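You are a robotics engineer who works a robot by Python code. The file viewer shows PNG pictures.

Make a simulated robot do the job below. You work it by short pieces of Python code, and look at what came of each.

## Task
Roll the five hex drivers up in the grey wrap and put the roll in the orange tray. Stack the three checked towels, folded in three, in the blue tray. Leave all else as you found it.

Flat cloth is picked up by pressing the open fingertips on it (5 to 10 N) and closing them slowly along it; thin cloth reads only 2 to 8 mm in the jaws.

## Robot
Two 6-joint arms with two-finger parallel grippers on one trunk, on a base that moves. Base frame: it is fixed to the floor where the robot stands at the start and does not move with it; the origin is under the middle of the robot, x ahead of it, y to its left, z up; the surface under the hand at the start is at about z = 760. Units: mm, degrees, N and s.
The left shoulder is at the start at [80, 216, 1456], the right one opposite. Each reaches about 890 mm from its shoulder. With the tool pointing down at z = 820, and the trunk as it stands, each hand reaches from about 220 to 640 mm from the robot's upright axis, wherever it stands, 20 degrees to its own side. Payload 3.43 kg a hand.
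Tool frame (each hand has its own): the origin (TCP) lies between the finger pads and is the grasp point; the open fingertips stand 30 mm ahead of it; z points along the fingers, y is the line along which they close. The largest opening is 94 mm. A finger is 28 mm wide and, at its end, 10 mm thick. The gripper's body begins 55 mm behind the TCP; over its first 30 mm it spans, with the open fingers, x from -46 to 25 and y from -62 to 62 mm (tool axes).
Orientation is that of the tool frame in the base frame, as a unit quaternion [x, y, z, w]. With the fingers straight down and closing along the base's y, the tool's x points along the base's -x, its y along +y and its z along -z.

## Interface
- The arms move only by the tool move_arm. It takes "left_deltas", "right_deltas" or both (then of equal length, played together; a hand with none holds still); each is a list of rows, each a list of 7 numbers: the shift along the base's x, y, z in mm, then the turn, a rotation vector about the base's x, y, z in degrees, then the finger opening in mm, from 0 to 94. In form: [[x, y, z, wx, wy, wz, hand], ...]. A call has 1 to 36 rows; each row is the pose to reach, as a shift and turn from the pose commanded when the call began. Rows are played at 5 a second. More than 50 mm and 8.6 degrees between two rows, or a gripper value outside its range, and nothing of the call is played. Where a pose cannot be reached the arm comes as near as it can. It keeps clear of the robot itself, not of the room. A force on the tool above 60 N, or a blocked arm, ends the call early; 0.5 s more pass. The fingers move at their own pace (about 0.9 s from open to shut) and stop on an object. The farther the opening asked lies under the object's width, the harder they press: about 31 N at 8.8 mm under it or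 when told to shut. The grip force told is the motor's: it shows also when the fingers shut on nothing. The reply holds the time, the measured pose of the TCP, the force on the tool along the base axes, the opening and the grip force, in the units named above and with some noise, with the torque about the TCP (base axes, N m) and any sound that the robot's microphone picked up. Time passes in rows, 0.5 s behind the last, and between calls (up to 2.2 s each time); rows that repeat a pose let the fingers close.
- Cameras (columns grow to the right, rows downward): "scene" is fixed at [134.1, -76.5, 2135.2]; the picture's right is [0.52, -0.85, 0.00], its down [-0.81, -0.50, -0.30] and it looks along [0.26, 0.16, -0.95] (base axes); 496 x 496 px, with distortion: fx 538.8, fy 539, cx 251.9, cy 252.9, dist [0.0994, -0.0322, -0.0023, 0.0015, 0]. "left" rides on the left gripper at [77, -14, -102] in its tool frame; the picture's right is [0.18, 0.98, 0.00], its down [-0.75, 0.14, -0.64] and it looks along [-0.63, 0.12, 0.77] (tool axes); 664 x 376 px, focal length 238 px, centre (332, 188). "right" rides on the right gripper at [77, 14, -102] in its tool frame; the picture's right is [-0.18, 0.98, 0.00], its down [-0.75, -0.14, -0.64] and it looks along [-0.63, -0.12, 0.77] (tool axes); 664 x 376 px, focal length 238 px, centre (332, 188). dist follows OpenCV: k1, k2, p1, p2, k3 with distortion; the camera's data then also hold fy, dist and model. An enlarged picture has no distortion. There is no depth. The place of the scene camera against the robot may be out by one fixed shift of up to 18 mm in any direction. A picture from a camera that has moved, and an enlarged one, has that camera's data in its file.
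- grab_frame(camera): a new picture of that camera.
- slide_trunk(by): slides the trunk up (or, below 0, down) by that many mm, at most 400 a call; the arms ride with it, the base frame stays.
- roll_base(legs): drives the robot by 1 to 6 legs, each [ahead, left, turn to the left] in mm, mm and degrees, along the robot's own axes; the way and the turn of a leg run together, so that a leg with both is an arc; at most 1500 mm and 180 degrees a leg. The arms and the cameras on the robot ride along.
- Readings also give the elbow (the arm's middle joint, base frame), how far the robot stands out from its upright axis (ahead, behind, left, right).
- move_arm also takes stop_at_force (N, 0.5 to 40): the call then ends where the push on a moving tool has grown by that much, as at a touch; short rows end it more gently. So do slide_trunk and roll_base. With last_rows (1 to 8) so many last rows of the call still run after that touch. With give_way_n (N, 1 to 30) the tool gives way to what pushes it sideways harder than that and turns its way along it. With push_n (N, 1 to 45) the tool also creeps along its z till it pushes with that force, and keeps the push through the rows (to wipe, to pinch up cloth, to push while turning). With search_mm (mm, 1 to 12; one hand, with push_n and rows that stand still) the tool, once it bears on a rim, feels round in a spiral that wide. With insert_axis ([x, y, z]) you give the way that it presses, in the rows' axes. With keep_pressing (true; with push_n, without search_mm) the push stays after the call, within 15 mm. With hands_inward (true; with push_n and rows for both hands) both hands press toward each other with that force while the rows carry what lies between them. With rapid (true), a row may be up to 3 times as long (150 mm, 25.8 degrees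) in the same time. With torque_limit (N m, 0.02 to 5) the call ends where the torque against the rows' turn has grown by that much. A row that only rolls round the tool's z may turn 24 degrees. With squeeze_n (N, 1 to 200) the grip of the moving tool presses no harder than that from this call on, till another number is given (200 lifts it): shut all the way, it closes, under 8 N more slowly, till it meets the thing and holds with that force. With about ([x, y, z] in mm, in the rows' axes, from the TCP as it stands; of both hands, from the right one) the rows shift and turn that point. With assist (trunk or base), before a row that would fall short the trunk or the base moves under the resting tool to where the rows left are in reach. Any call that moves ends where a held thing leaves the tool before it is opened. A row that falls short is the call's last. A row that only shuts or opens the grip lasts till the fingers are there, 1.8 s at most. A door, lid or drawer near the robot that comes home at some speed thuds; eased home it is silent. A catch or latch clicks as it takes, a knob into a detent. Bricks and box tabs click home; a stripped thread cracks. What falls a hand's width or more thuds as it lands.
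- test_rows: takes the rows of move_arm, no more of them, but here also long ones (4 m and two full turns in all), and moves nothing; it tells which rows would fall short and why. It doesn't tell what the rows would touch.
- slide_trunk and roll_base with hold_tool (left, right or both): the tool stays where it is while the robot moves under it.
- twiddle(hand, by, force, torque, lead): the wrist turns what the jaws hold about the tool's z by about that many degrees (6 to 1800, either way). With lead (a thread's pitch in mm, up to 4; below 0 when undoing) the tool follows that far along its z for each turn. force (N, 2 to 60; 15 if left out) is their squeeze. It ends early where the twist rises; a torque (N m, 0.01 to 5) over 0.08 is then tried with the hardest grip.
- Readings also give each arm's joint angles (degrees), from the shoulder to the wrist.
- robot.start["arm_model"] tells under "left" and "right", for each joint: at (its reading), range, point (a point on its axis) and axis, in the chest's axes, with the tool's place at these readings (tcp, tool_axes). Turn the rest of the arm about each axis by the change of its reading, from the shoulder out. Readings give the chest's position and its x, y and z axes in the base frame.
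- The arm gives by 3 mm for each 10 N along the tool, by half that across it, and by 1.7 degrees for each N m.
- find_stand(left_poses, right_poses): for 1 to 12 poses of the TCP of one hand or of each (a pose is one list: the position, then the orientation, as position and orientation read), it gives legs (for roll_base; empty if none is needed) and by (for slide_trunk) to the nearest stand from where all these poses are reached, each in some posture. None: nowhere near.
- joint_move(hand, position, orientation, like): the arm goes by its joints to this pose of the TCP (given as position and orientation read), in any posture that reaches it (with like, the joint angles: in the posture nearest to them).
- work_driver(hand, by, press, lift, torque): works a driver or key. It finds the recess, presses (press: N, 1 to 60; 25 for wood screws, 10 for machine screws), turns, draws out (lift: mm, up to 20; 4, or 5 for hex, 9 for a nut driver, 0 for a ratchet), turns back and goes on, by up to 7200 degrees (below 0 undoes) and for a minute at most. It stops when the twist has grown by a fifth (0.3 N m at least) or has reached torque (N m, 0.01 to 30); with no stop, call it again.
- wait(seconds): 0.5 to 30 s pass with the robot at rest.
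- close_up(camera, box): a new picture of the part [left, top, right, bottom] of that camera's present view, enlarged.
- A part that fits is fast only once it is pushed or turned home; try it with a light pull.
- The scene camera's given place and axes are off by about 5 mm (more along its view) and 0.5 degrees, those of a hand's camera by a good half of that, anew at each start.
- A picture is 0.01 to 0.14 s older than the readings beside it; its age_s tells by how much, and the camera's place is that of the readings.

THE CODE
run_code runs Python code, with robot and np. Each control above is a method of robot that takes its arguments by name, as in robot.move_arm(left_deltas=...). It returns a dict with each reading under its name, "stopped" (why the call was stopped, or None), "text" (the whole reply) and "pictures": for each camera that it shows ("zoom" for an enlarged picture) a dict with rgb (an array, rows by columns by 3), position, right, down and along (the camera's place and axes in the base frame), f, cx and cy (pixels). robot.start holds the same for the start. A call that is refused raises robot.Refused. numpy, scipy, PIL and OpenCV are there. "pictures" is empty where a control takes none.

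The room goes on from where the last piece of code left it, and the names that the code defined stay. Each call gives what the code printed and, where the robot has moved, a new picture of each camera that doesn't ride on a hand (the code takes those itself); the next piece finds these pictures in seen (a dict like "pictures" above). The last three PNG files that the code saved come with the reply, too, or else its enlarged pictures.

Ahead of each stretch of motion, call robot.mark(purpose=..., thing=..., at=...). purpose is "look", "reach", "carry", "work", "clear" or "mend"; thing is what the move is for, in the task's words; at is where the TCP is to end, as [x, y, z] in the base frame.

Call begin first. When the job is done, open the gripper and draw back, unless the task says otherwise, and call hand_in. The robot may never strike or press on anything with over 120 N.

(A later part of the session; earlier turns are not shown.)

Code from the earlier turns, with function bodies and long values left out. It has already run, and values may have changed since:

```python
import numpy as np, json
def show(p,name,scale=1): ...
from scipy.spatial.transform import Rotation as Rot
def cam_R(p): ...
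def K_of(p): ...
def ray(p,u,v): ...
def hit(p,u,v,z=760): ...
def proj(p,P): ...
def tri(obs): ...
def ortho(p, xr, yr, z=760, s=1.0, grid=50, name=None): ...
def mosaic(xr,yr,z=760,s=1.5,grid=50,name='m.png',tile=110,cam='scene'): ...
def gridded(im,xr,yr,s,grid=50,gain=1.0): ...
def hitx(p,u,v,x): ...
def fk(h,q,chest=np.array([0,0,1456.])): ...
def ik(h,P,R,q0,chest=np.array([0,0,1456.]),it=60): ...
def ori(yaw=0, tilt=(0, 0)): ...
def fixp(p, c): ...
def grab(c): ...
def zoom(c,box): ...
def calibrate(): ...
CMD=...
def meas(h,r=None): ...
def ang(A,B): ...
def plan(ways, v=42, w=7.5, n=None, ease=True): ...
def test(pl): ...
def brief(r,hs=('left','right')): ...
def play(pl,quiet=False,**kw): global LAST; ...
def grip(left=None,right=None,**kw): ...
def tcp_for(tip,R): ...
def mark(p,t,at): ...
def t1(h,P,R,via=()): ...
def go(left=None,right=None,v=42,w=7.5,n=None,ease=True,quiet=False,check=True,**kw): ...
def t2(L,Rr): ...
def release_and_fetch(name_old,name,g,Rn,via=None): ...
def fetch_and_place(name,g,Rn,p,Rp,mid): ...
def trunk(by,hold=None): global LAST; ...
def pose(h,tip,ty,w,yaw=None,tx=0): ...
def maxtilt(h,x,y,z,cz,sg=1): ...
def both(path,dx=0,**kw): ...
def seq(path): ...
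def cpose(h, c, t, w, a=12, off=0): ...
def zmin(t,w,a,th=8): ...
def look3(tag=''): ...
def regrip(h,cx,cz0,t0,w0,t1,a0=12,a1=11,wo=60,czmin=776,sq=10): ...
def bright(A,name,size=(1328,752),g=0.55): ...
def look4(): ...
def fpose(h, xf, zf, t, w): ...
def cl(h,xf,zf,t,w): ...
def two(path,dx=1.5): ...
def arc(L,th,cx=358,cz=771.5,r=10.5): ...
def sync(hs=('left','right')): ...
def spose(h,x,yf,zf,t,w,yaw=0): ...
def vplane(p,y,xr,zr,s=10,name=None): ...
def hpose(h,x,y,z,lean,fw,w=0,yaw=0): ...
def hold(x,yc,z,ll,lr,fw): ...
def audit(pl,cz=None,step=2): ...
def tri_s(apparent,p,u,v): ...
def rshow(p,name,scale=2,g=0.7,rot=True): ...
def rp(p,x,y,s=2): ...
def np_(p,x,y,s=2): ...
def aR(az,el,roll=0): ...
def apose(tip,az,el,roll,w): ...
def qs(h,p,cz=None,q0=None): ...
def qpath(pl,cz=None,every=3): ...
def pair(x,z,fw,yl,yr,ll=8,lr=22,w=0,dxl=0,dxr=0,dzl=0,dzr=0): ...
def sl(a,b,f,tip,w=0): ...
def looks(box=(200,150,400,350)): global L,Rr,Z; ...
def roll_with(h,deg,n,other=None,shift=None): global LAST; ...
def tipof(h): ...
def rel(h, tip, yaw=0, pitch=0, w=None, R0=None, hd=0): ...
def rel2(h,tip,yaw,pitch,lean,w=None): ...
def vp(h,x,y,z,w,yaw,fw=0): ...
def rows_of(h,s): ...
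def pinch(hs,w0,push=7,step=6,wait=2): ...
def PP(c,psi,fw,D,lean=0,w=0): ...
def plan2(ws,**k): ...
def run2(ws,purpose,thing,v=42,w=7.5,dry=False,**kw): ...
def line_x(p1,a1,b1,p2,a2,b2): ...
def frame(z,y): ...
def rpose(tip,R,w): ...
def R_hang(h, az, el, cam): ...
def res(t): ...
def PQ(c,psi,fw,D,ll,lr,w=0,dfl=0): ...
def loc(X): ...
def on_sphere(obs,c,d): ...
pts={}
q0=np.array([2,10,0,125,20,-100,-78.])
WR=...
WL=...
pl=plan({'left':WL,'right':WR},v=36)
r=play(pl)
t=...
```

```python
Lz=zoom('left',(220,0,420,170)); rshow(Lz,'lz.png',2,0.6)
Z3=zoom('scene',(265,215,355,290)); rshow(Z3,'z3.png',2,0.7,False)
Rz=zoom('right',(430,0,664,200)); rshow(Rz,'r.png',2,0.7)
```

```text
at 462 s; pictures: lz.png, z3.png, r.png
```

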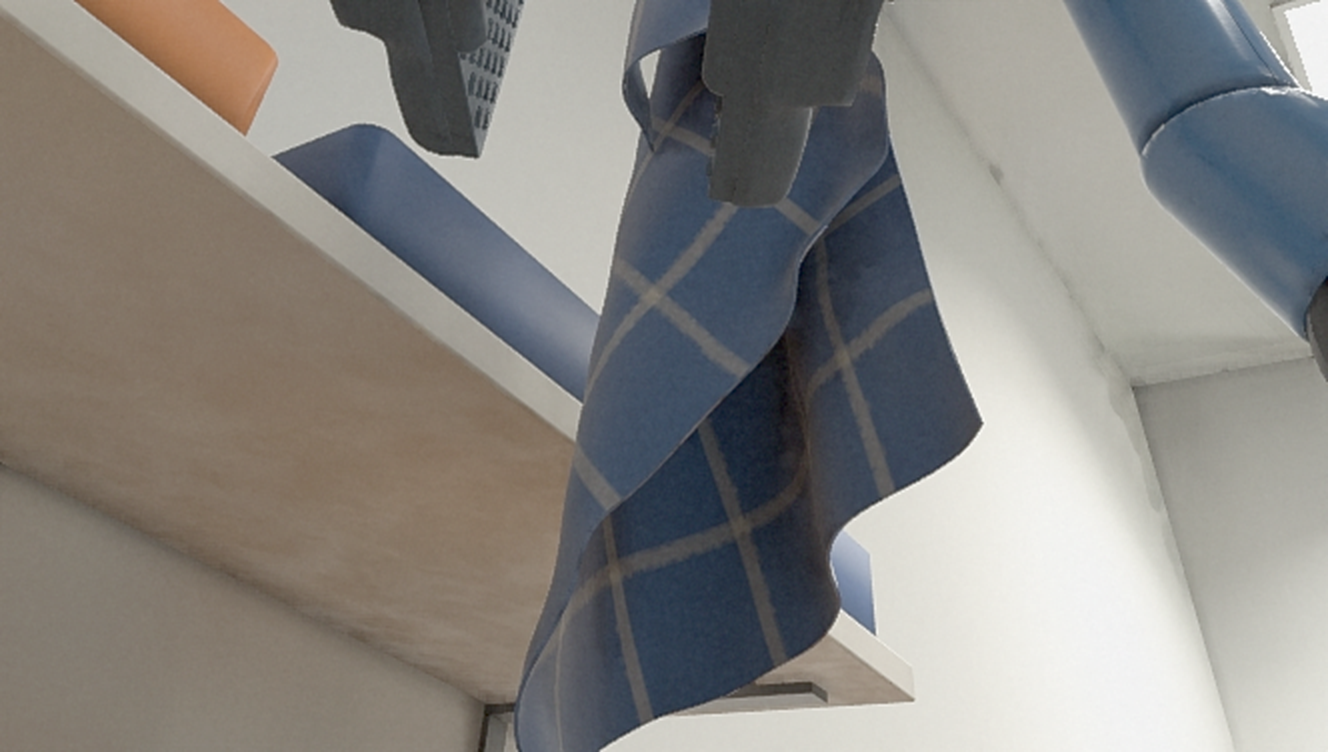

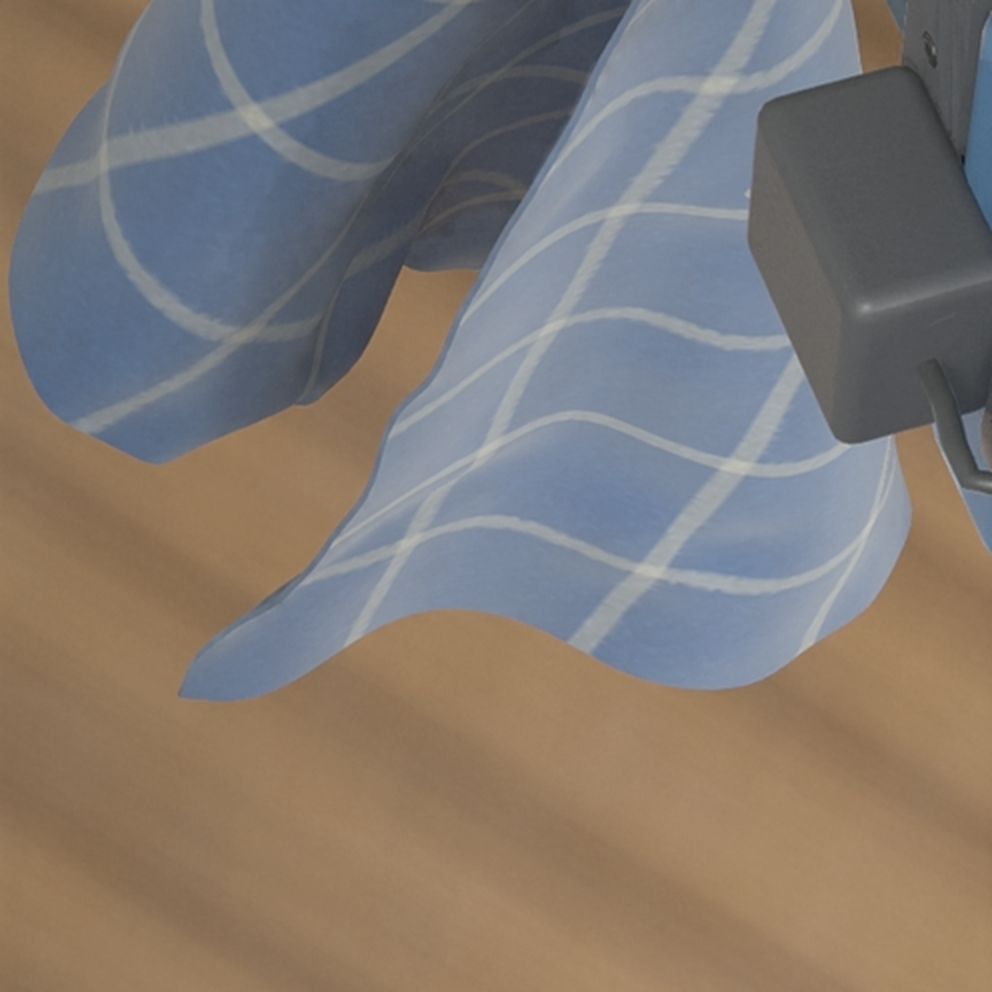

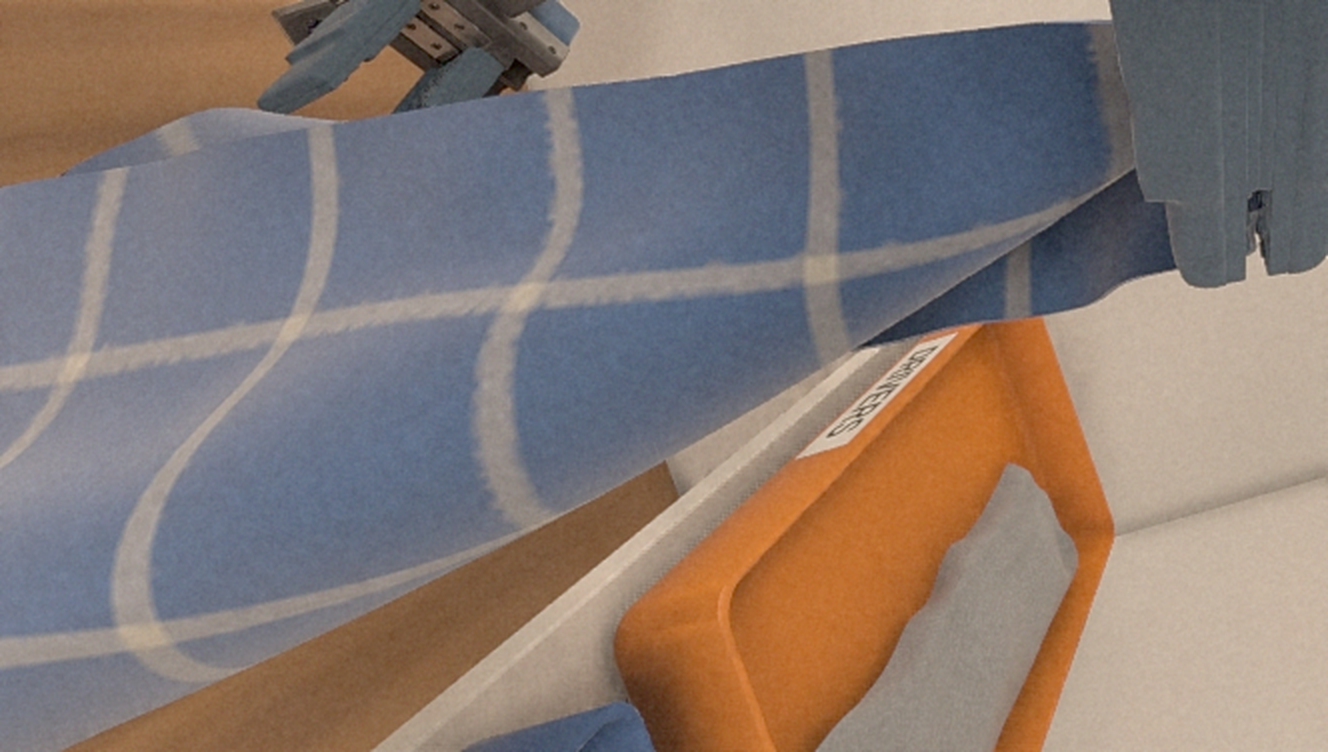

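```python
P,R=meas('left')
for nm,a,b in [('corner',(982,423),(178,695)),('short1',(887,495),(352,643)),('long1',(932,295),(303,580)),('long2',(899,178),(333,541)),('short2',(778,664),(581,650)),('shortmid',(945,468),(265,693))]:
    X,e=tri([rp(Lz,*a),np_(Z3,*b)]);pts[nm]=X;print(nm,X,np.round(e,1),loc(X),round(np.linalg.norm(X-tipof('right'))))
n=np.cross(pts['long1']-pts['corner'],pts['short1']-pts['corner']);n/=np.linalg.norm(n);print(n,np.degrees(np.arctan2(n[1],n[0])))
Lz2=zoom('left',(220,0,420,170)); rshow(Lz2,'lz.png',2,0.6)
Z4=zoom('scene',(265,215,355,290)); rshow(Z4,'z3.png',2,0.7,False)
```

```text
corner [ 420.2   40.9 1035.9] [4. 4.] [ -9.2 -85.6 172.4] 363
short1 [ 451.    19.5 1030.8] [0.9 0.9] [  3.  -73.  205.9] 360
long1 [ 435.5   25.9 1082.8] [7.4 7.4] [-51.2 -77.7 201.2] 313
long2 [ 436.7   23.1 1124.1] [2.8 2.8] [-91.3 -74.9 211.3] 273
short2 [ 490.1  -12.7 1001.6] [8. 8.] [ 41.3 -61.6 248.5] 385
shortmid [ 432.6   28.3 1031.7] [1.7 1.7] [ -1.7 -83.  188.8] 363
[0.6 0.8 0.1] 54.6422431305586
at 462 s; pictures: lz.png, z3.png
```

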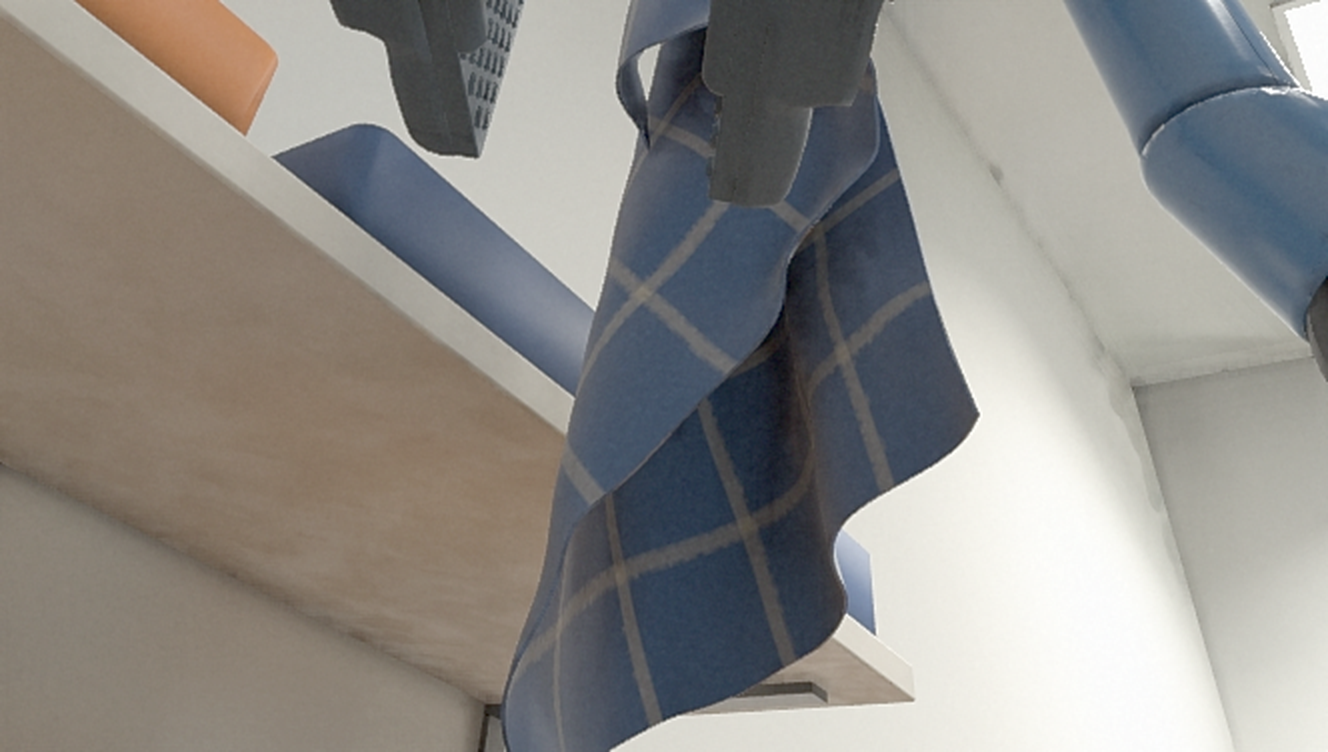

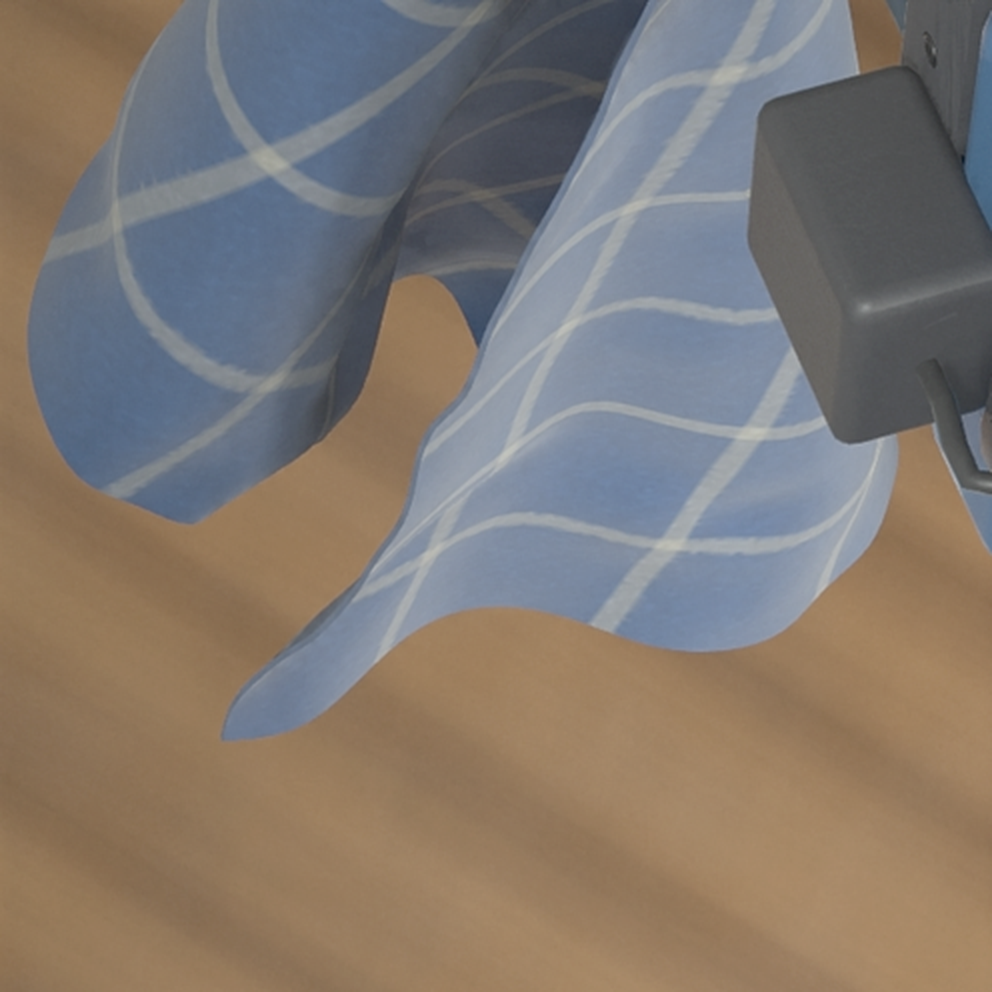

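```python
C4=np.array([419,37,1036.])
az,el=-48,17;d=aR(az,el)[:,2]
pre=apose(C4-60*d,az,el,0,30);g=apose(C4+22*d,az,el,0,30)
print(qs('left',pre),qs('left',g))
pl=plan({'left':[pre]},v=34);t=test(pl);print(t);audit(pl)
assert 'every row is in reach' in t
mark('reach','second corner of the blue checked towel',pre[0]);play(pl)
```

```text
(array([  12.,  -27.,    0.,   98.,  118.,  -69., -119.]), np.float64(0.0)) (array([  -8.,  -21.,    0.,   99.,  125.,  -49., -123.]), np.float64(0.0))
left hand would fall short: row 2, 3, 4, 5 (row 2: the arm would meet the robot's body; short by 22.0 mm and 2.0 degrees; another posture of the arm reaches the last pose; with assist the robot looks for a place from which the rows are in reach)
  left least clearance (120, 4, 'cam', [301.0, 147.0, 906.0], 700) max y 425
Traceback (most recent call last):
  File "code182", line 6, in <module>
    assert 'every row is in reach' in t
           ^^^^^^^^^^^^^^^^^^^^^^^^^^^^
AssertionError
at 462 s; pictures: scene
```

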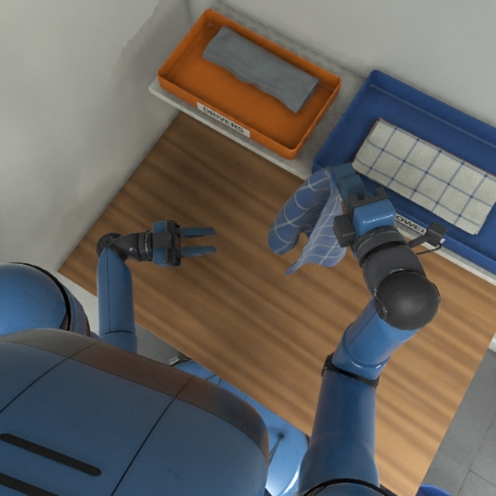

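```python
Lz=zoom('left',(260,60,400,190)); rshow(Lz,'lz.png',2,0.6)
Z3=zoom('scene',(255,240,325,300)); rshow(Z3,'z3.png',2,0.7,False)
```

```text
at 462 s; pictures: lz.png, z3.png
```

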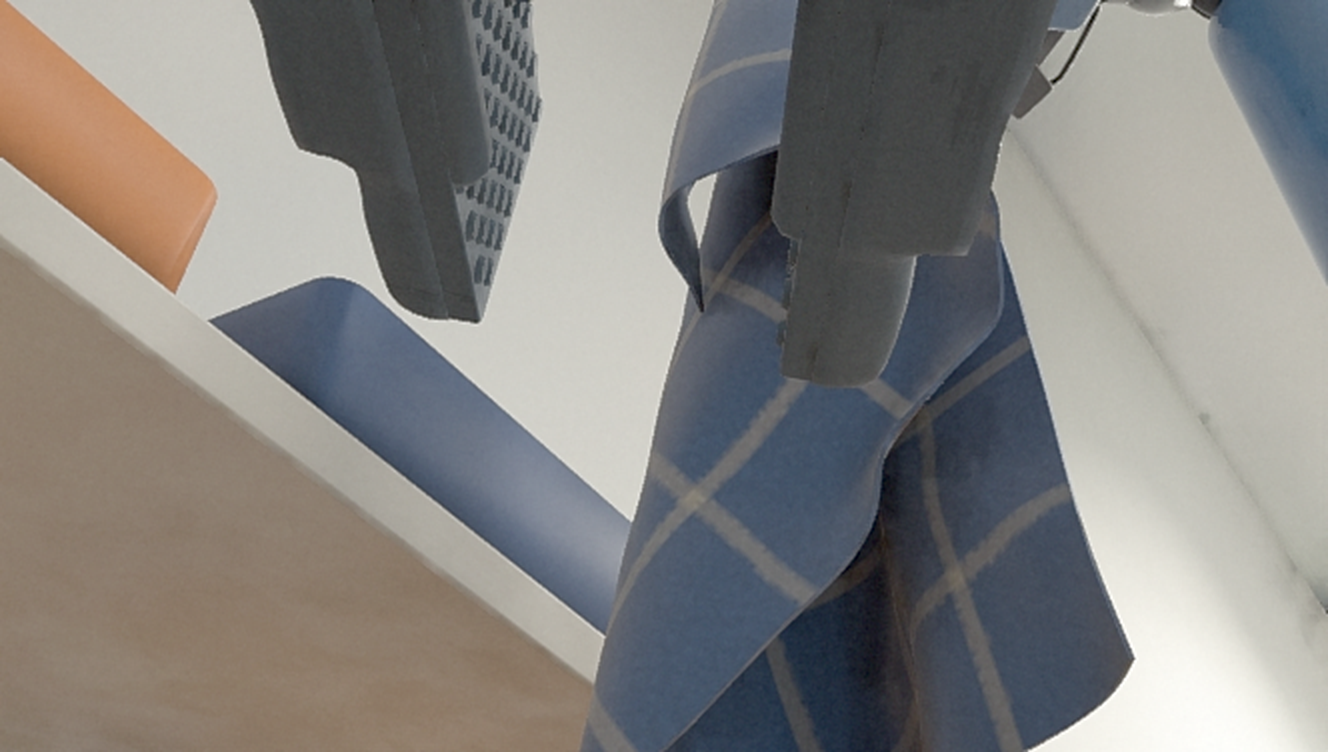

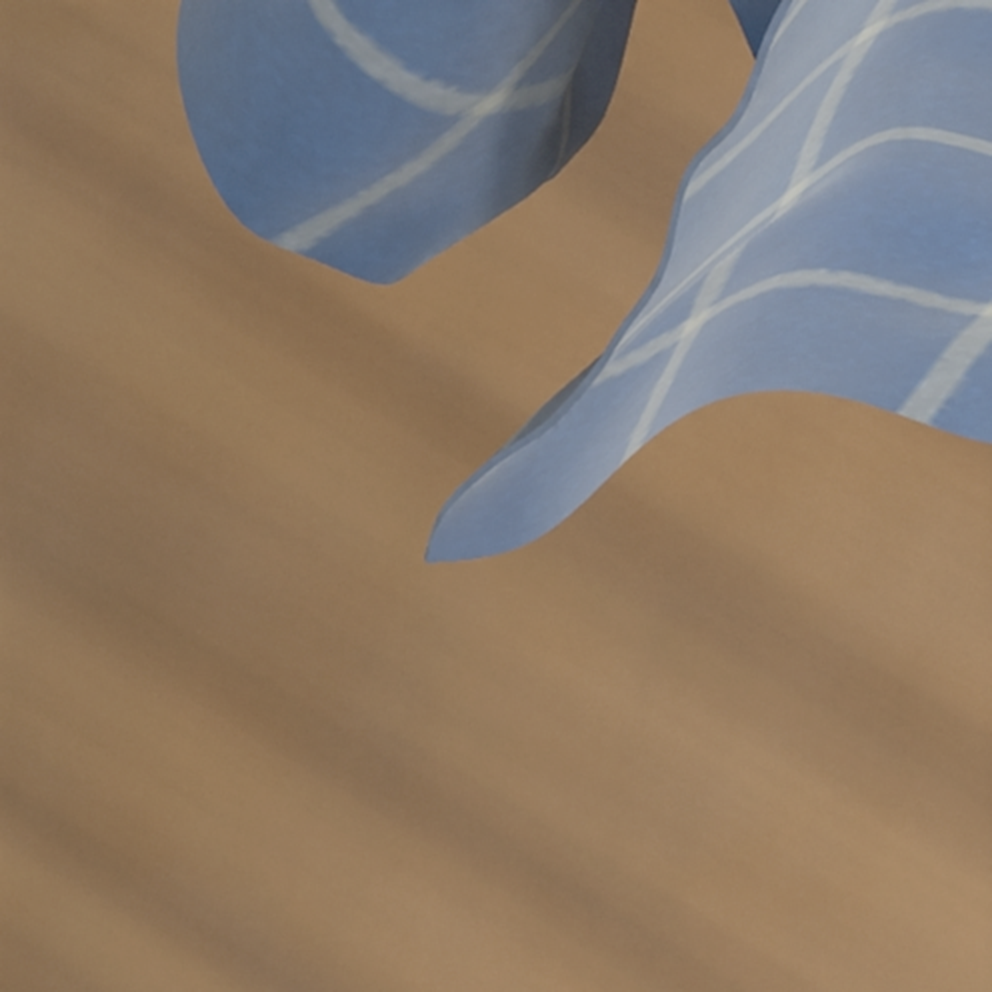

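```python
for nm,a,b in [('corner',(1133,657),(426,561)),('long1',(1071,490),(592,385))]:
    X,e=tri([rp(Lz,*a),np_(Z3,*b)]);pts[nm]=X;print(nm,X,np.round(e,1))
C4=pts['corner'];rt=tipof('right');print(rt)
for sh,dz,daz in((0,0,0),(12,-20,0),(12,-20,-10),(15,-40,-8)):
    Q=Rot.from_euler('z',daz,degrees=True).as_matrix();rt2=rt+[sh,0,dz];c=rt2+Q@(C4-rt)
    print('right',sh,dz,daz,qs('right',apose(rt2,48+daz,-16,90,0)),c.round())
    for az in(-58,-65,-72):
        for el in(17,):
            d=aR(az,el)[:,2]
            print('   ',az,el,qs('left',apose(c-50*d,az,el,0,30))[0],qs('left',apose(c+22*d,az,el,0,30))[0])
```

```text
corner [ 419.5   30.5 1041.4] [0.2 0.2]
long1 [ 436.3   16.5 1090.3] [5.2 5.2]
[ 515.   10. 1385.]
right 0 0 0 (array([ -12.,   32.,    0.,  143.,   36., -101.,  -94.]), np.float64(0.0)) [ 420.   30. 1041.]
    -58 17 [  13.  -21.    0.   96.  112.  -77. -110.] [  -3.  -18.    0.   98.  116.  -61. -112.]
    -65 17 [  15.  -16.    0.   93.  109.  -85. -106.] [  -0.  -14.    0.   95.  112.  -69. -107.]
    -72 17 [  16.  -11.    0.   89.  107.  -92. -103.] [   2.  -11.    0.   92.  110.  -77. -103.]
right 12 -20 0 (array([-11.,  28.,   0., 141.,  36., -97., -97.]), np.float64(0.0)) [ 432.   30. 1021.]
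    -58 17 [  12.  -18.    0.   90.  113.  -78. -113.] [  -3.  -15.    0.   92.  118.  -62. -115.]
    -65 17 [  15.  -13.    0.   86.  109.  -85. -109.] [  -0.  -12.    0.   89.  113.  -71. -111.]
    -72 17 [  15.   -8.    0.   82.  107.  -92. -106.] [   2.   -8.    0.   86.  111.  -78. -107.]
right 12 -20 -10 (array([-18.,  27.,   0., 144.,  20., -98., -93.]), np.float64(0.0)) [ 437.   47. 1021.]
    -58 17 [  16.  -17.    0.   89.  111.  -81. -112.] [   1.  -14.    0.   91.  116.  -65. -114.]
    -65 17 [  18.  -12.    0.   85.  108.  -88. -108.] [   3.  -11.    0.   88.  112.  -74. -109.]
    -72 17 [  18.   -7.    0.   81.  106.  -95. -106.] [   5.   -7.    0.   85.  110.  -81. -106.]
right 15 -40 -8 (array([-16.,  24.,   0., 143.,  23., -94., -95.]), np.float64(0.0)) [ 438.   44. 1001.]
    -58 17 [  15.  -15.    0.   84.  112.  -81. -115.] [   0.  -13.    0.   86.  118.  -66. -117.]
    -65 17 [  17.  -11.    0.   80.  109.  -89. -112.] [   3.   -9.    0.   83.  113.  -74. -113.]
    -72 17 [  18.   -5.    0.   75.  106.  -95. -110.] [   4.   -6.    0.   79.  110.  -82. -110.]
at 462 s; pictures: none, as the robot has not moved
```

```python
for az in(-60,-63,-66,-69):
    el=17;d=aR(az,el)[:,2]
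    pre=apose(C4-45*d+[4,2,2],az,el,0,32);g=apose(C4+22*d+[4,2,2],az,el,0,32)
    t=test(plan({'left':[pre,g]},v=34));print(az,t)
    if 'every row is in reach' in t: break
pl=plan({'left':[pre]},v=34);t=test(pl);audit(pl)
assert 'every row is in reach' in t
mark('reach','second corner of the blue checked towel',pre[0]);play(pl)
Lz=zoom('left',(260,60,400,190)); rshow(Lz,'lz.png',2,0.6)
Z3=zoom('scene',(255,240,325,300)); rshow(Z3,'z3.png',2,0.7,False)
```

```text
-60 every row is in reach
  left least clearance (125, 0, 'cam', [343.0, 282.0, 911.0], 700) max y 431
  left [ 387.    94.6 1021.4] F [-0.4  2.3 -3. ] w 32.8 g 0.0 q [  13.  -20.    0.   96.  111.  -78. -108.]
  t 463.8 chest z 1427.1 stopped None ["left joints allow a turn about the tool's z of: [60.0, -280.0]"]
at 464 s; pictures: scene, lz.png, z3.png
```

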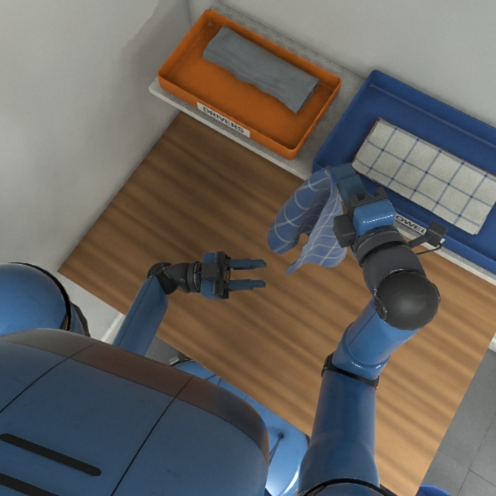

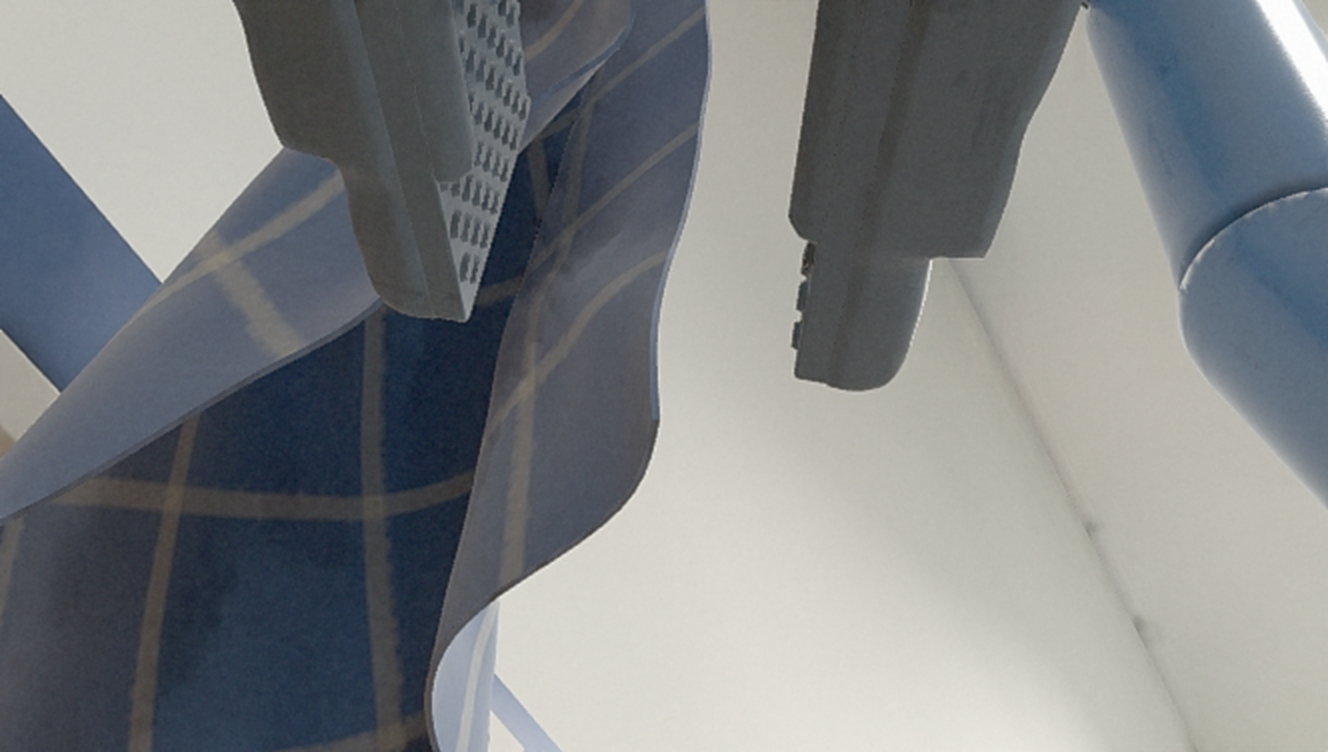

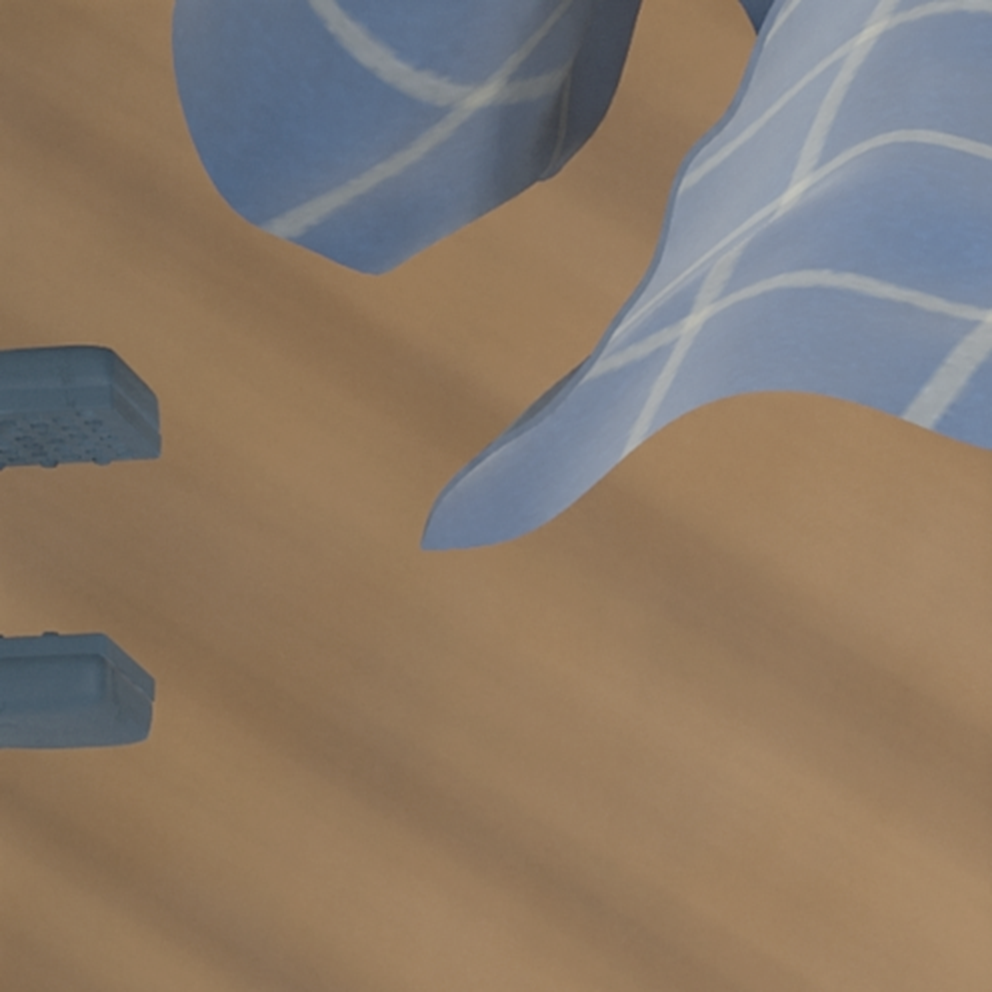

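```python
P,R=meas('left')
for nm,a,b in [('corner',(656,420),(421,548)),('short1',(510,585),(634,451)),('shortmid',(632,495),(525,536)),('long1',(667,255),(587,378))]:
    X,e=tri([rp(Lz,*a),np_(Z3,*b)]);pts[nm]=X;print(nm,X,np.round(e,1),loc(X))
```

```text
corner [ 421.    32.3 1041. ] [0.3 0.3] [ 1.8 -1.9 73.6]
short1 [ 452.5   13.7 1034.2] [0.5 0.5] [ 17.5  16.1 102.2]
shortmid [ 430.8   20.2 1040.4] [0.3 0.3] [ 6.8  0.5 88.2]
long1 [ 438.7   18.1 1095.7] [2. 2.] [-44.4   6.4 109.7]
at 464 s; pictures: none, as the robot has not moved
```

```python
R0=CMD['left'][1]
g=rpose(P+R@[-1,3,97],R0,30)
mark('reach','second corner of the blue checked towel',g[0])
go(left=[g],v=22)
Lz=zoom('left',(260,80,400,210)); rshow(Lz,'lz.png',2,0.6)
grip(left=0)
Lz2=zoom('left',(260,80,400,210)); rshow(Lz2,'lz2.png',2,0.6)
Z3=zoom('scene',(255,240,325,300)); rshow(Z3,'z3.png',2,0.7,False)
```

```text
left [ 421.    39.8 1041.8] F [-1.8  1.8 -1.6] w 29.8 g 0.0 q [  -1.  -16.    0.   97.  114.  -63. -110.]
  t 465.7 chest z 1427.1 stopped None ["left joints allow a turn about the tool's z of: [60.0, -280.0]"]
  left [ 420.9   40.1 1041.3] F [-1.7  1.9 -1.4] w 2.0 g 30.7 q [  -1.  -16.    0.   97.  114.  -64. -110.]
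  t 466.6 chest z 1427.1 stopped None ["left joints allow a turn about the tool's z of: [60.0, -280.0]"]
at 468 s; pictures: scene, lz.png, lz2.png, z3.png
```

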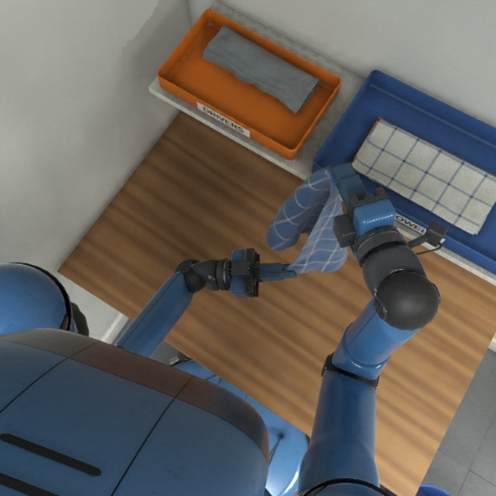

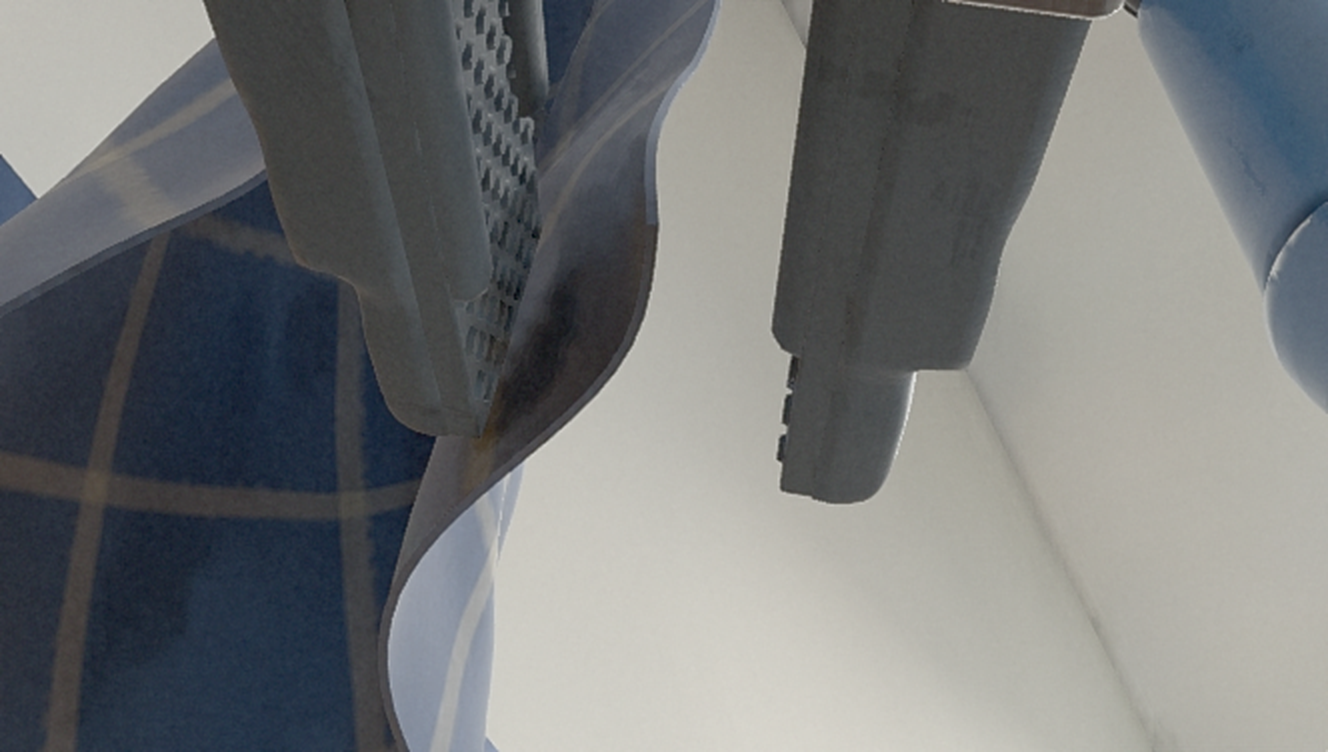

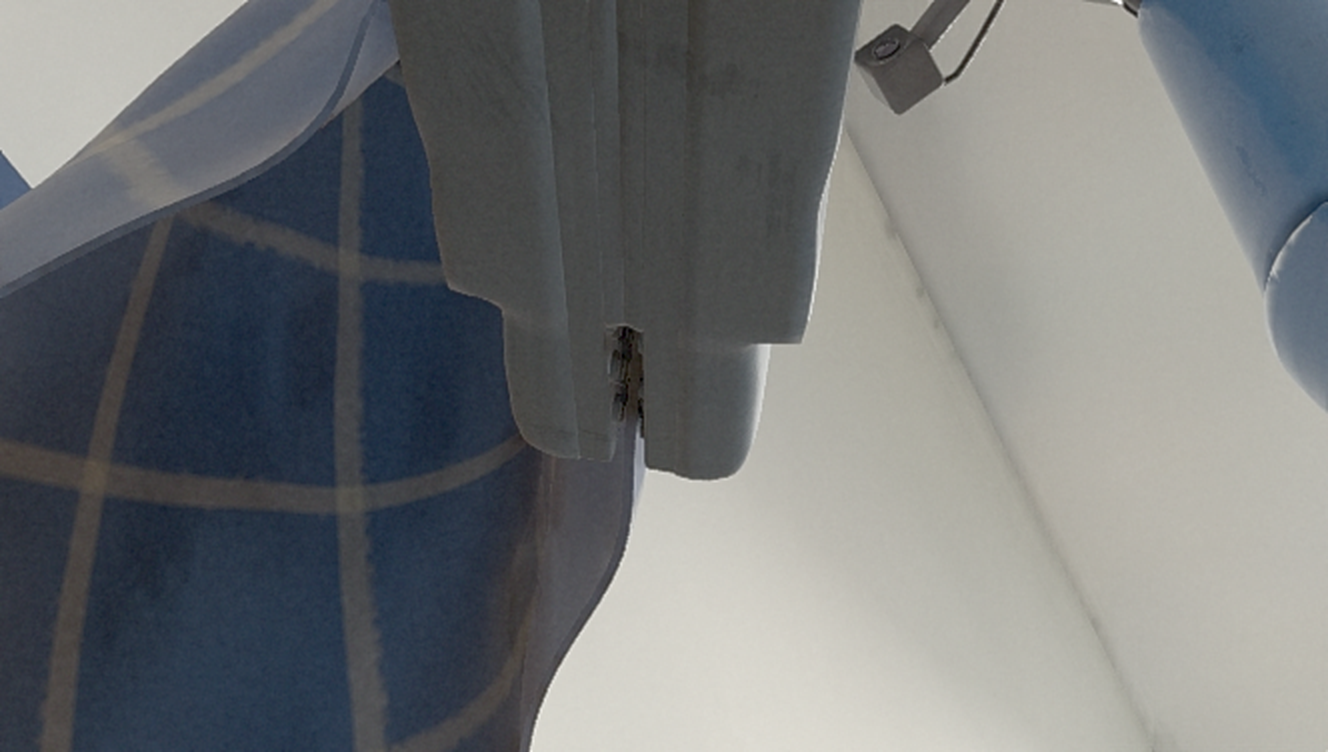

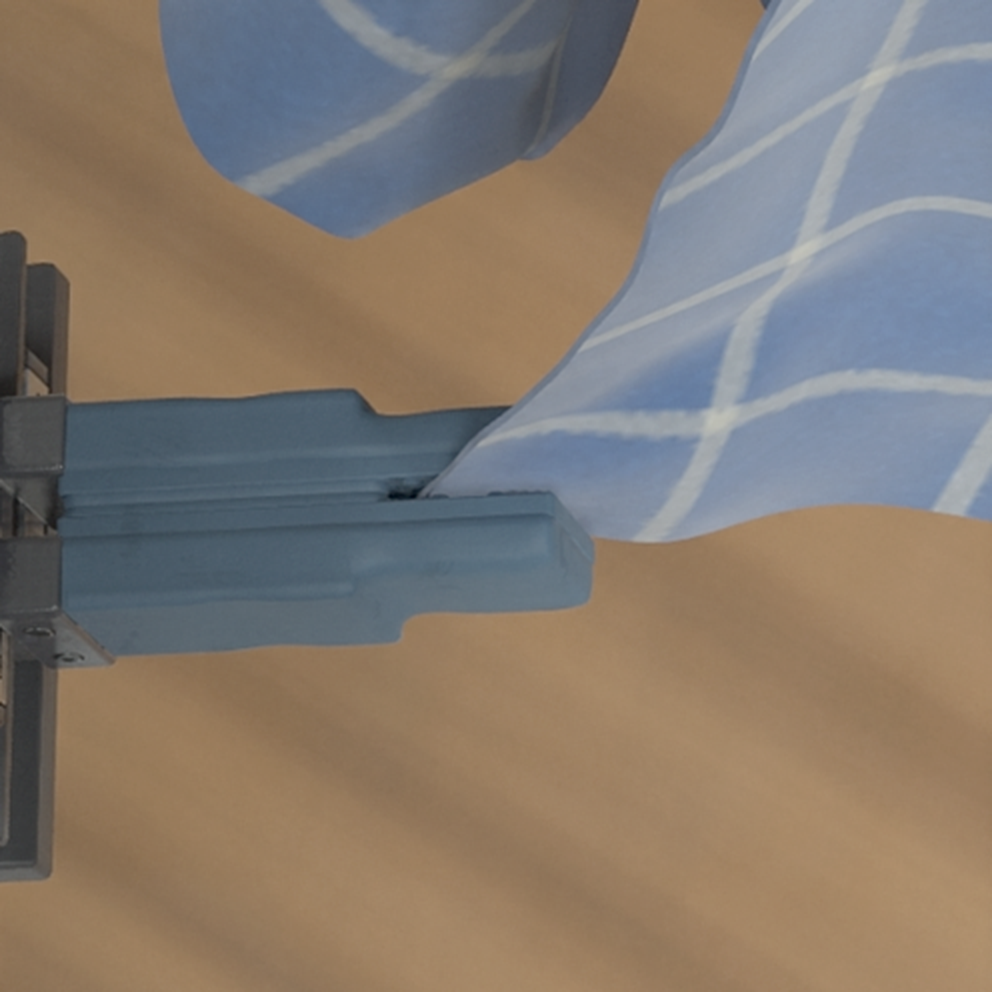

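```python
cl=tuple(CMD['left']);cr=tuple(CMD['right'])
def spread(ll,lr,dfl,c=(532,-10,1044),D=352):
    fl,fr=PQ(c,-20,46,D,ll,lr,0,dfl)
    ws=[(sl(cl,fl,0.25,(472,62,1056)),sl(cr,fr,0.25,(506,-62,1325))),(sl(cl,fl,0.62,(535,120,1056)),sl(cr,fr,0.62,(487,-140,1190))),(fl,fr)]
    return ws
for ll,lr,dfl in((24,10,14),(18,14,16)):
    ws=spread(ll,lr,dfl)
    pl=run2(ws,'','',v=36,dry=True)
    print([round(np.linalg.norm((a[0]+30*a[1][:,2])-(b[0]+30*b[1][:,2]))) for a,b in zip(pl['left'],pl['right'])])
```

```text
13 right hand would fall short: row 2, 3, 4, 5, 6, 7, 8, 9, 10, 11, 12, 13 (row 2: joint 3 at its end (1 is at the shoulder); short by 5.0 mm and 1.0 degrees; another posture of the arm reaches the last pose; with assist the robot looks for a place from which the rows are in reach)
  left least clearance (9, 12, 'hand', [532.0, 221.0, 1090.0], 1100) max y 368
  right least clearance (141, 12, 'hand', [399.0, -167.0, 1112.0], 1100) max y -15
  left 0 [   2.  -15.    0.   98.  110.  -66. -109.] 0.0
  left 4 [  14.   -7.    0.  103.   87.  -77. -111.] 0.0
  left 8 [  17.    2.    0.  105.   69.  -80. -121.] 0.0
  left 12 [  14.    6.    0.  106.   53.  -77. -134.] 0.0
  right 0 [ -10.   30.    0.  144.   34. -102.  -92.] 0.0
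  right 4 [  -5.   13.    0.  147.   21. -102.  -89.] 39.8
  right 8 [ -8.  -7.   0. 147.   3. -86. -82.] 17.9
  right 12 [-15. -15.   0. 137. -16. -78. -62.] 0.0
[333, 316, 303, 293, 287, 286, 290, 297, 306, 318, 332, 346, 352]
14 right hand would fall short: row 3, 4, 5, 6, 7, 8, 9, 10, 11, 12, 13, 14 (row 3: joint 3 at its end (1 is at the shoulder); short by 27.0 mm and 5.0 degrees; another posture of the arm reaches the last pose; with assist the robot looks for a place from which the rows are in reach)
  left least clearance (17, 13, 'hand', [524.0, 213.0, 1089.0], 1100) max y 357
  right least clearance (142, 12, 'hand', [398.0, -175.0, 1125.0], 1100) max y -14
  left 0 [   1.  -15.    0.   98.  110.  -65. -109.] 0.0
  left 4 [  13.   -9.    0.  105.   87.  -74. -110.] 0.0
  left 8 [  16.   -2.    0.  108.   69.  -76. -118.] 0.0
  left 12 [  13.    2.    0.  109.   51.  -71. -131.] 0.0
  left 13 [  12.    2.    0.  109.   49.  -70. -132.] 0.0
  right 0 [ -10.   30.    0.  144.   35. -102.  -92.] 0.0
  right 4 [  -4.   15.    0.  147.   25. -102.  -89.] 34.1
  right 8 [ -4.  -5.   0. 147.  11. -88. -86.] 26.6
  right 12 [-10. -16.   0. 140.  -7. -75. -69.] 0.0
  right 13 [-11. -17.   0. 138.  -9. -74. -66.] 0.0
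[334, 318, 305, 296, 289, 286, 288, 293, 300, 309, 321, 334, 346, 352]
at 468 s; pictures: scene
```

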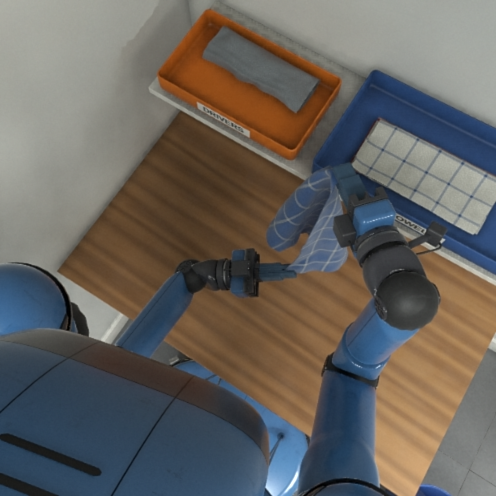

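```python
def spread(ll,lr,dfl,c=(526,-10,1044),D=352):
    fl,fr=PQ(c,-20,46,D,ll,lr,0,dfl)
    ws=[(sl(cl,fl,0.22,(468,66,1056)),sl(cr,fr,0.05,(522,-55,1315))),(sl(cl,fl,0.58,(528,122,1056)),sl(cr,fr,0.35,(508,-140,1175))),(fl,fr)]
    return ws
def layways(ll,lr0,lr1,D=362,c0=(526,-10,0)):
    d=np.array([-np.cos(np.radians(20)),np.sin(np.radians(20)),0]);ws=[]
    for k,(s,z,fw,dD,dfl) in enumerate(((30,1018,44,-6,10),(70,980,40,-2,6),(145,900,32,0,0),(215,822,24,0,-4),(258,776,20,0,-6))):
        ws.append(PQ(np.array(c0)+d*s+[0,0,z],-20,fw,D+dD,ll,lr0+(lr1-lr0)*k/4,0,dfl))
    return ws
for ll,lr,dfl in((20,18,14),):
    ws=spread(ll,lr,dfl)
    pl=run2(ws,'','',v=36,dry=True)
    print([round(np.linalg.norm((a[0]+30*a[1][:,2])-(b[0]+30*b[1][:,2]))) for a,b in zip(pl['left'],pl['right'])])
    pl=run2(ws+layways(ll,lr,lr),'','',v=36,dry=True)
```

```text
14 every row is in reach
  left least clearance (19, 13, 'hand', [521.0, 215.0, 1091.0], 1100) max y 366
  right least clearance (127, 7, 'hand', [431.0, -190.0, 1215.0], 1120) max y -17
  left 0 [   2.  -15.    0.   98.  110.  -66. -108.] 0.0
  left 4 [  15.   -8.    0.  104.   88.  -77. -109.] 0.0
  left 8 [  17.   -0.    0.  107.   70.  -79. -118.] 0.0
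  left 12 [  14.    3.    0.  109.   52.  -75. -130.] 0.0
  left 13 [  13.    3.    0.  109.   49.  -74. -131.] 0.0
  right 0 [  -9.   29.    0.  143.   37. -100.  -95.] 0.0
  right 4 [   5.    9.    0.  143.   42.  -90. -105.] 0.0
  right 8 [   7.   -9.    0.  142.   32.  -77. -106.] 0.0
  right 12 [ -5. -18.   0. 139.   1. -71. -75.] 0.0
  right 13 [ -7. -19.   0. 139.  -2. -71. -71.] 0.0
[330, 310, 294, 283, 277, 277, 282, 288, 296, 307, 319, 333, 346, 352]
24 every row is in reach
  left least clearance (19, 12, 'hand', [522.0, 215.0, 1091.0], 1100) max y 397
  right least clearance (47, 23, 'hand', [181.0, -110.0, 865.0], 700) max y -17
  left 0 [   2.  -15.    0.   98.  110.  -66. -108.] 0.0
  left 4 [  15.   -7.    0.  104.   87.  -77. -109.] 0.0
  left 8 [  17.    0.    0.  107.   69.  -79. -119.] 0.0
  left 12 [  13.    3.    0.  109.   50.  -74. -131.] 0.0
  left 16 [  19.   -5.    0.  111.   40.  -87. -131.] 0.0
  left 20 [  24.  -10.    0.  103.   30.  -91. -136.] 0.0
  left 23 [  28.  -12.    0.   95.   23.  -89. -142.] 0.0
  right 0 [  -9.   29.    0.  143.   37. -100.  -95.] 0.0
  right 4 [   5.    9.    0.  143.   42.  -89. -106.] 0.0
  right 8 [   7.   -9.    0.  142.   30.  -76. -104.] 0.0
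  right 12 [ -7. -19.   0. 139.  -2. -71. -72.] 0.0
  right 16 [-19. -34.   0. 134.  -8. -61. -56.] 0.0
  right 20 [-40. -40.   0. 121. -15. -54. -29.] 0.0
  right 23 [-61. -38.   0. 110. -20. -52.  -2.] 0.0
at 468 s; pictures: scene
```

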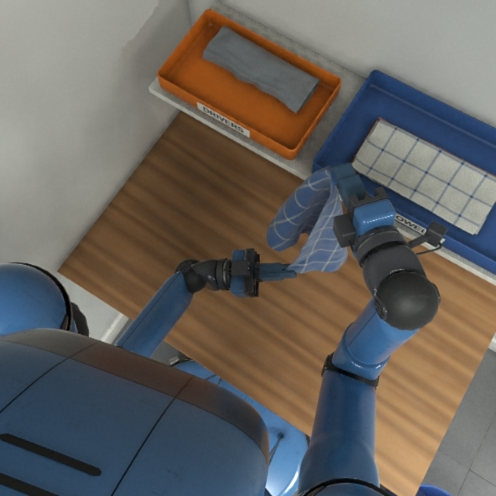

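```python
run2(spread(20,18,14),'work','blue checked towel',v=36)
looks((230,150,430,350))
```

```text
14 every row is in reach
  left least clearance (19, 13, 'hand', [521.0, 215.0, 1091.0], 1100) max y 366
  right least clearance (127, 7, 'hand', [431.0, -190.0, 1215.0], 1120) max y -17
  left [ 566.2  172.9 1058.1] F [-1.3  1.2 -0.9] w 2.0 g 31.4 q [  13.    3.    0.  110.   49.  -74. -131.]
  right [ 442.4 -177.5 1062.3] F [ 0.7 -0.3  1.3] w 2.0 g 30.9 q [ -7. -19.   0. 139.  -3. -71. -71.]
  t 470.8 chest z 1427.1 stopped None ["left joints allow a turn about the tool's z of: [40.0, -300.0]", "right joints allow a turn about the tool's z of: [240.0, -100.0]"]
at 474 s; pictures: scene, l.png, r.png, z.png
```

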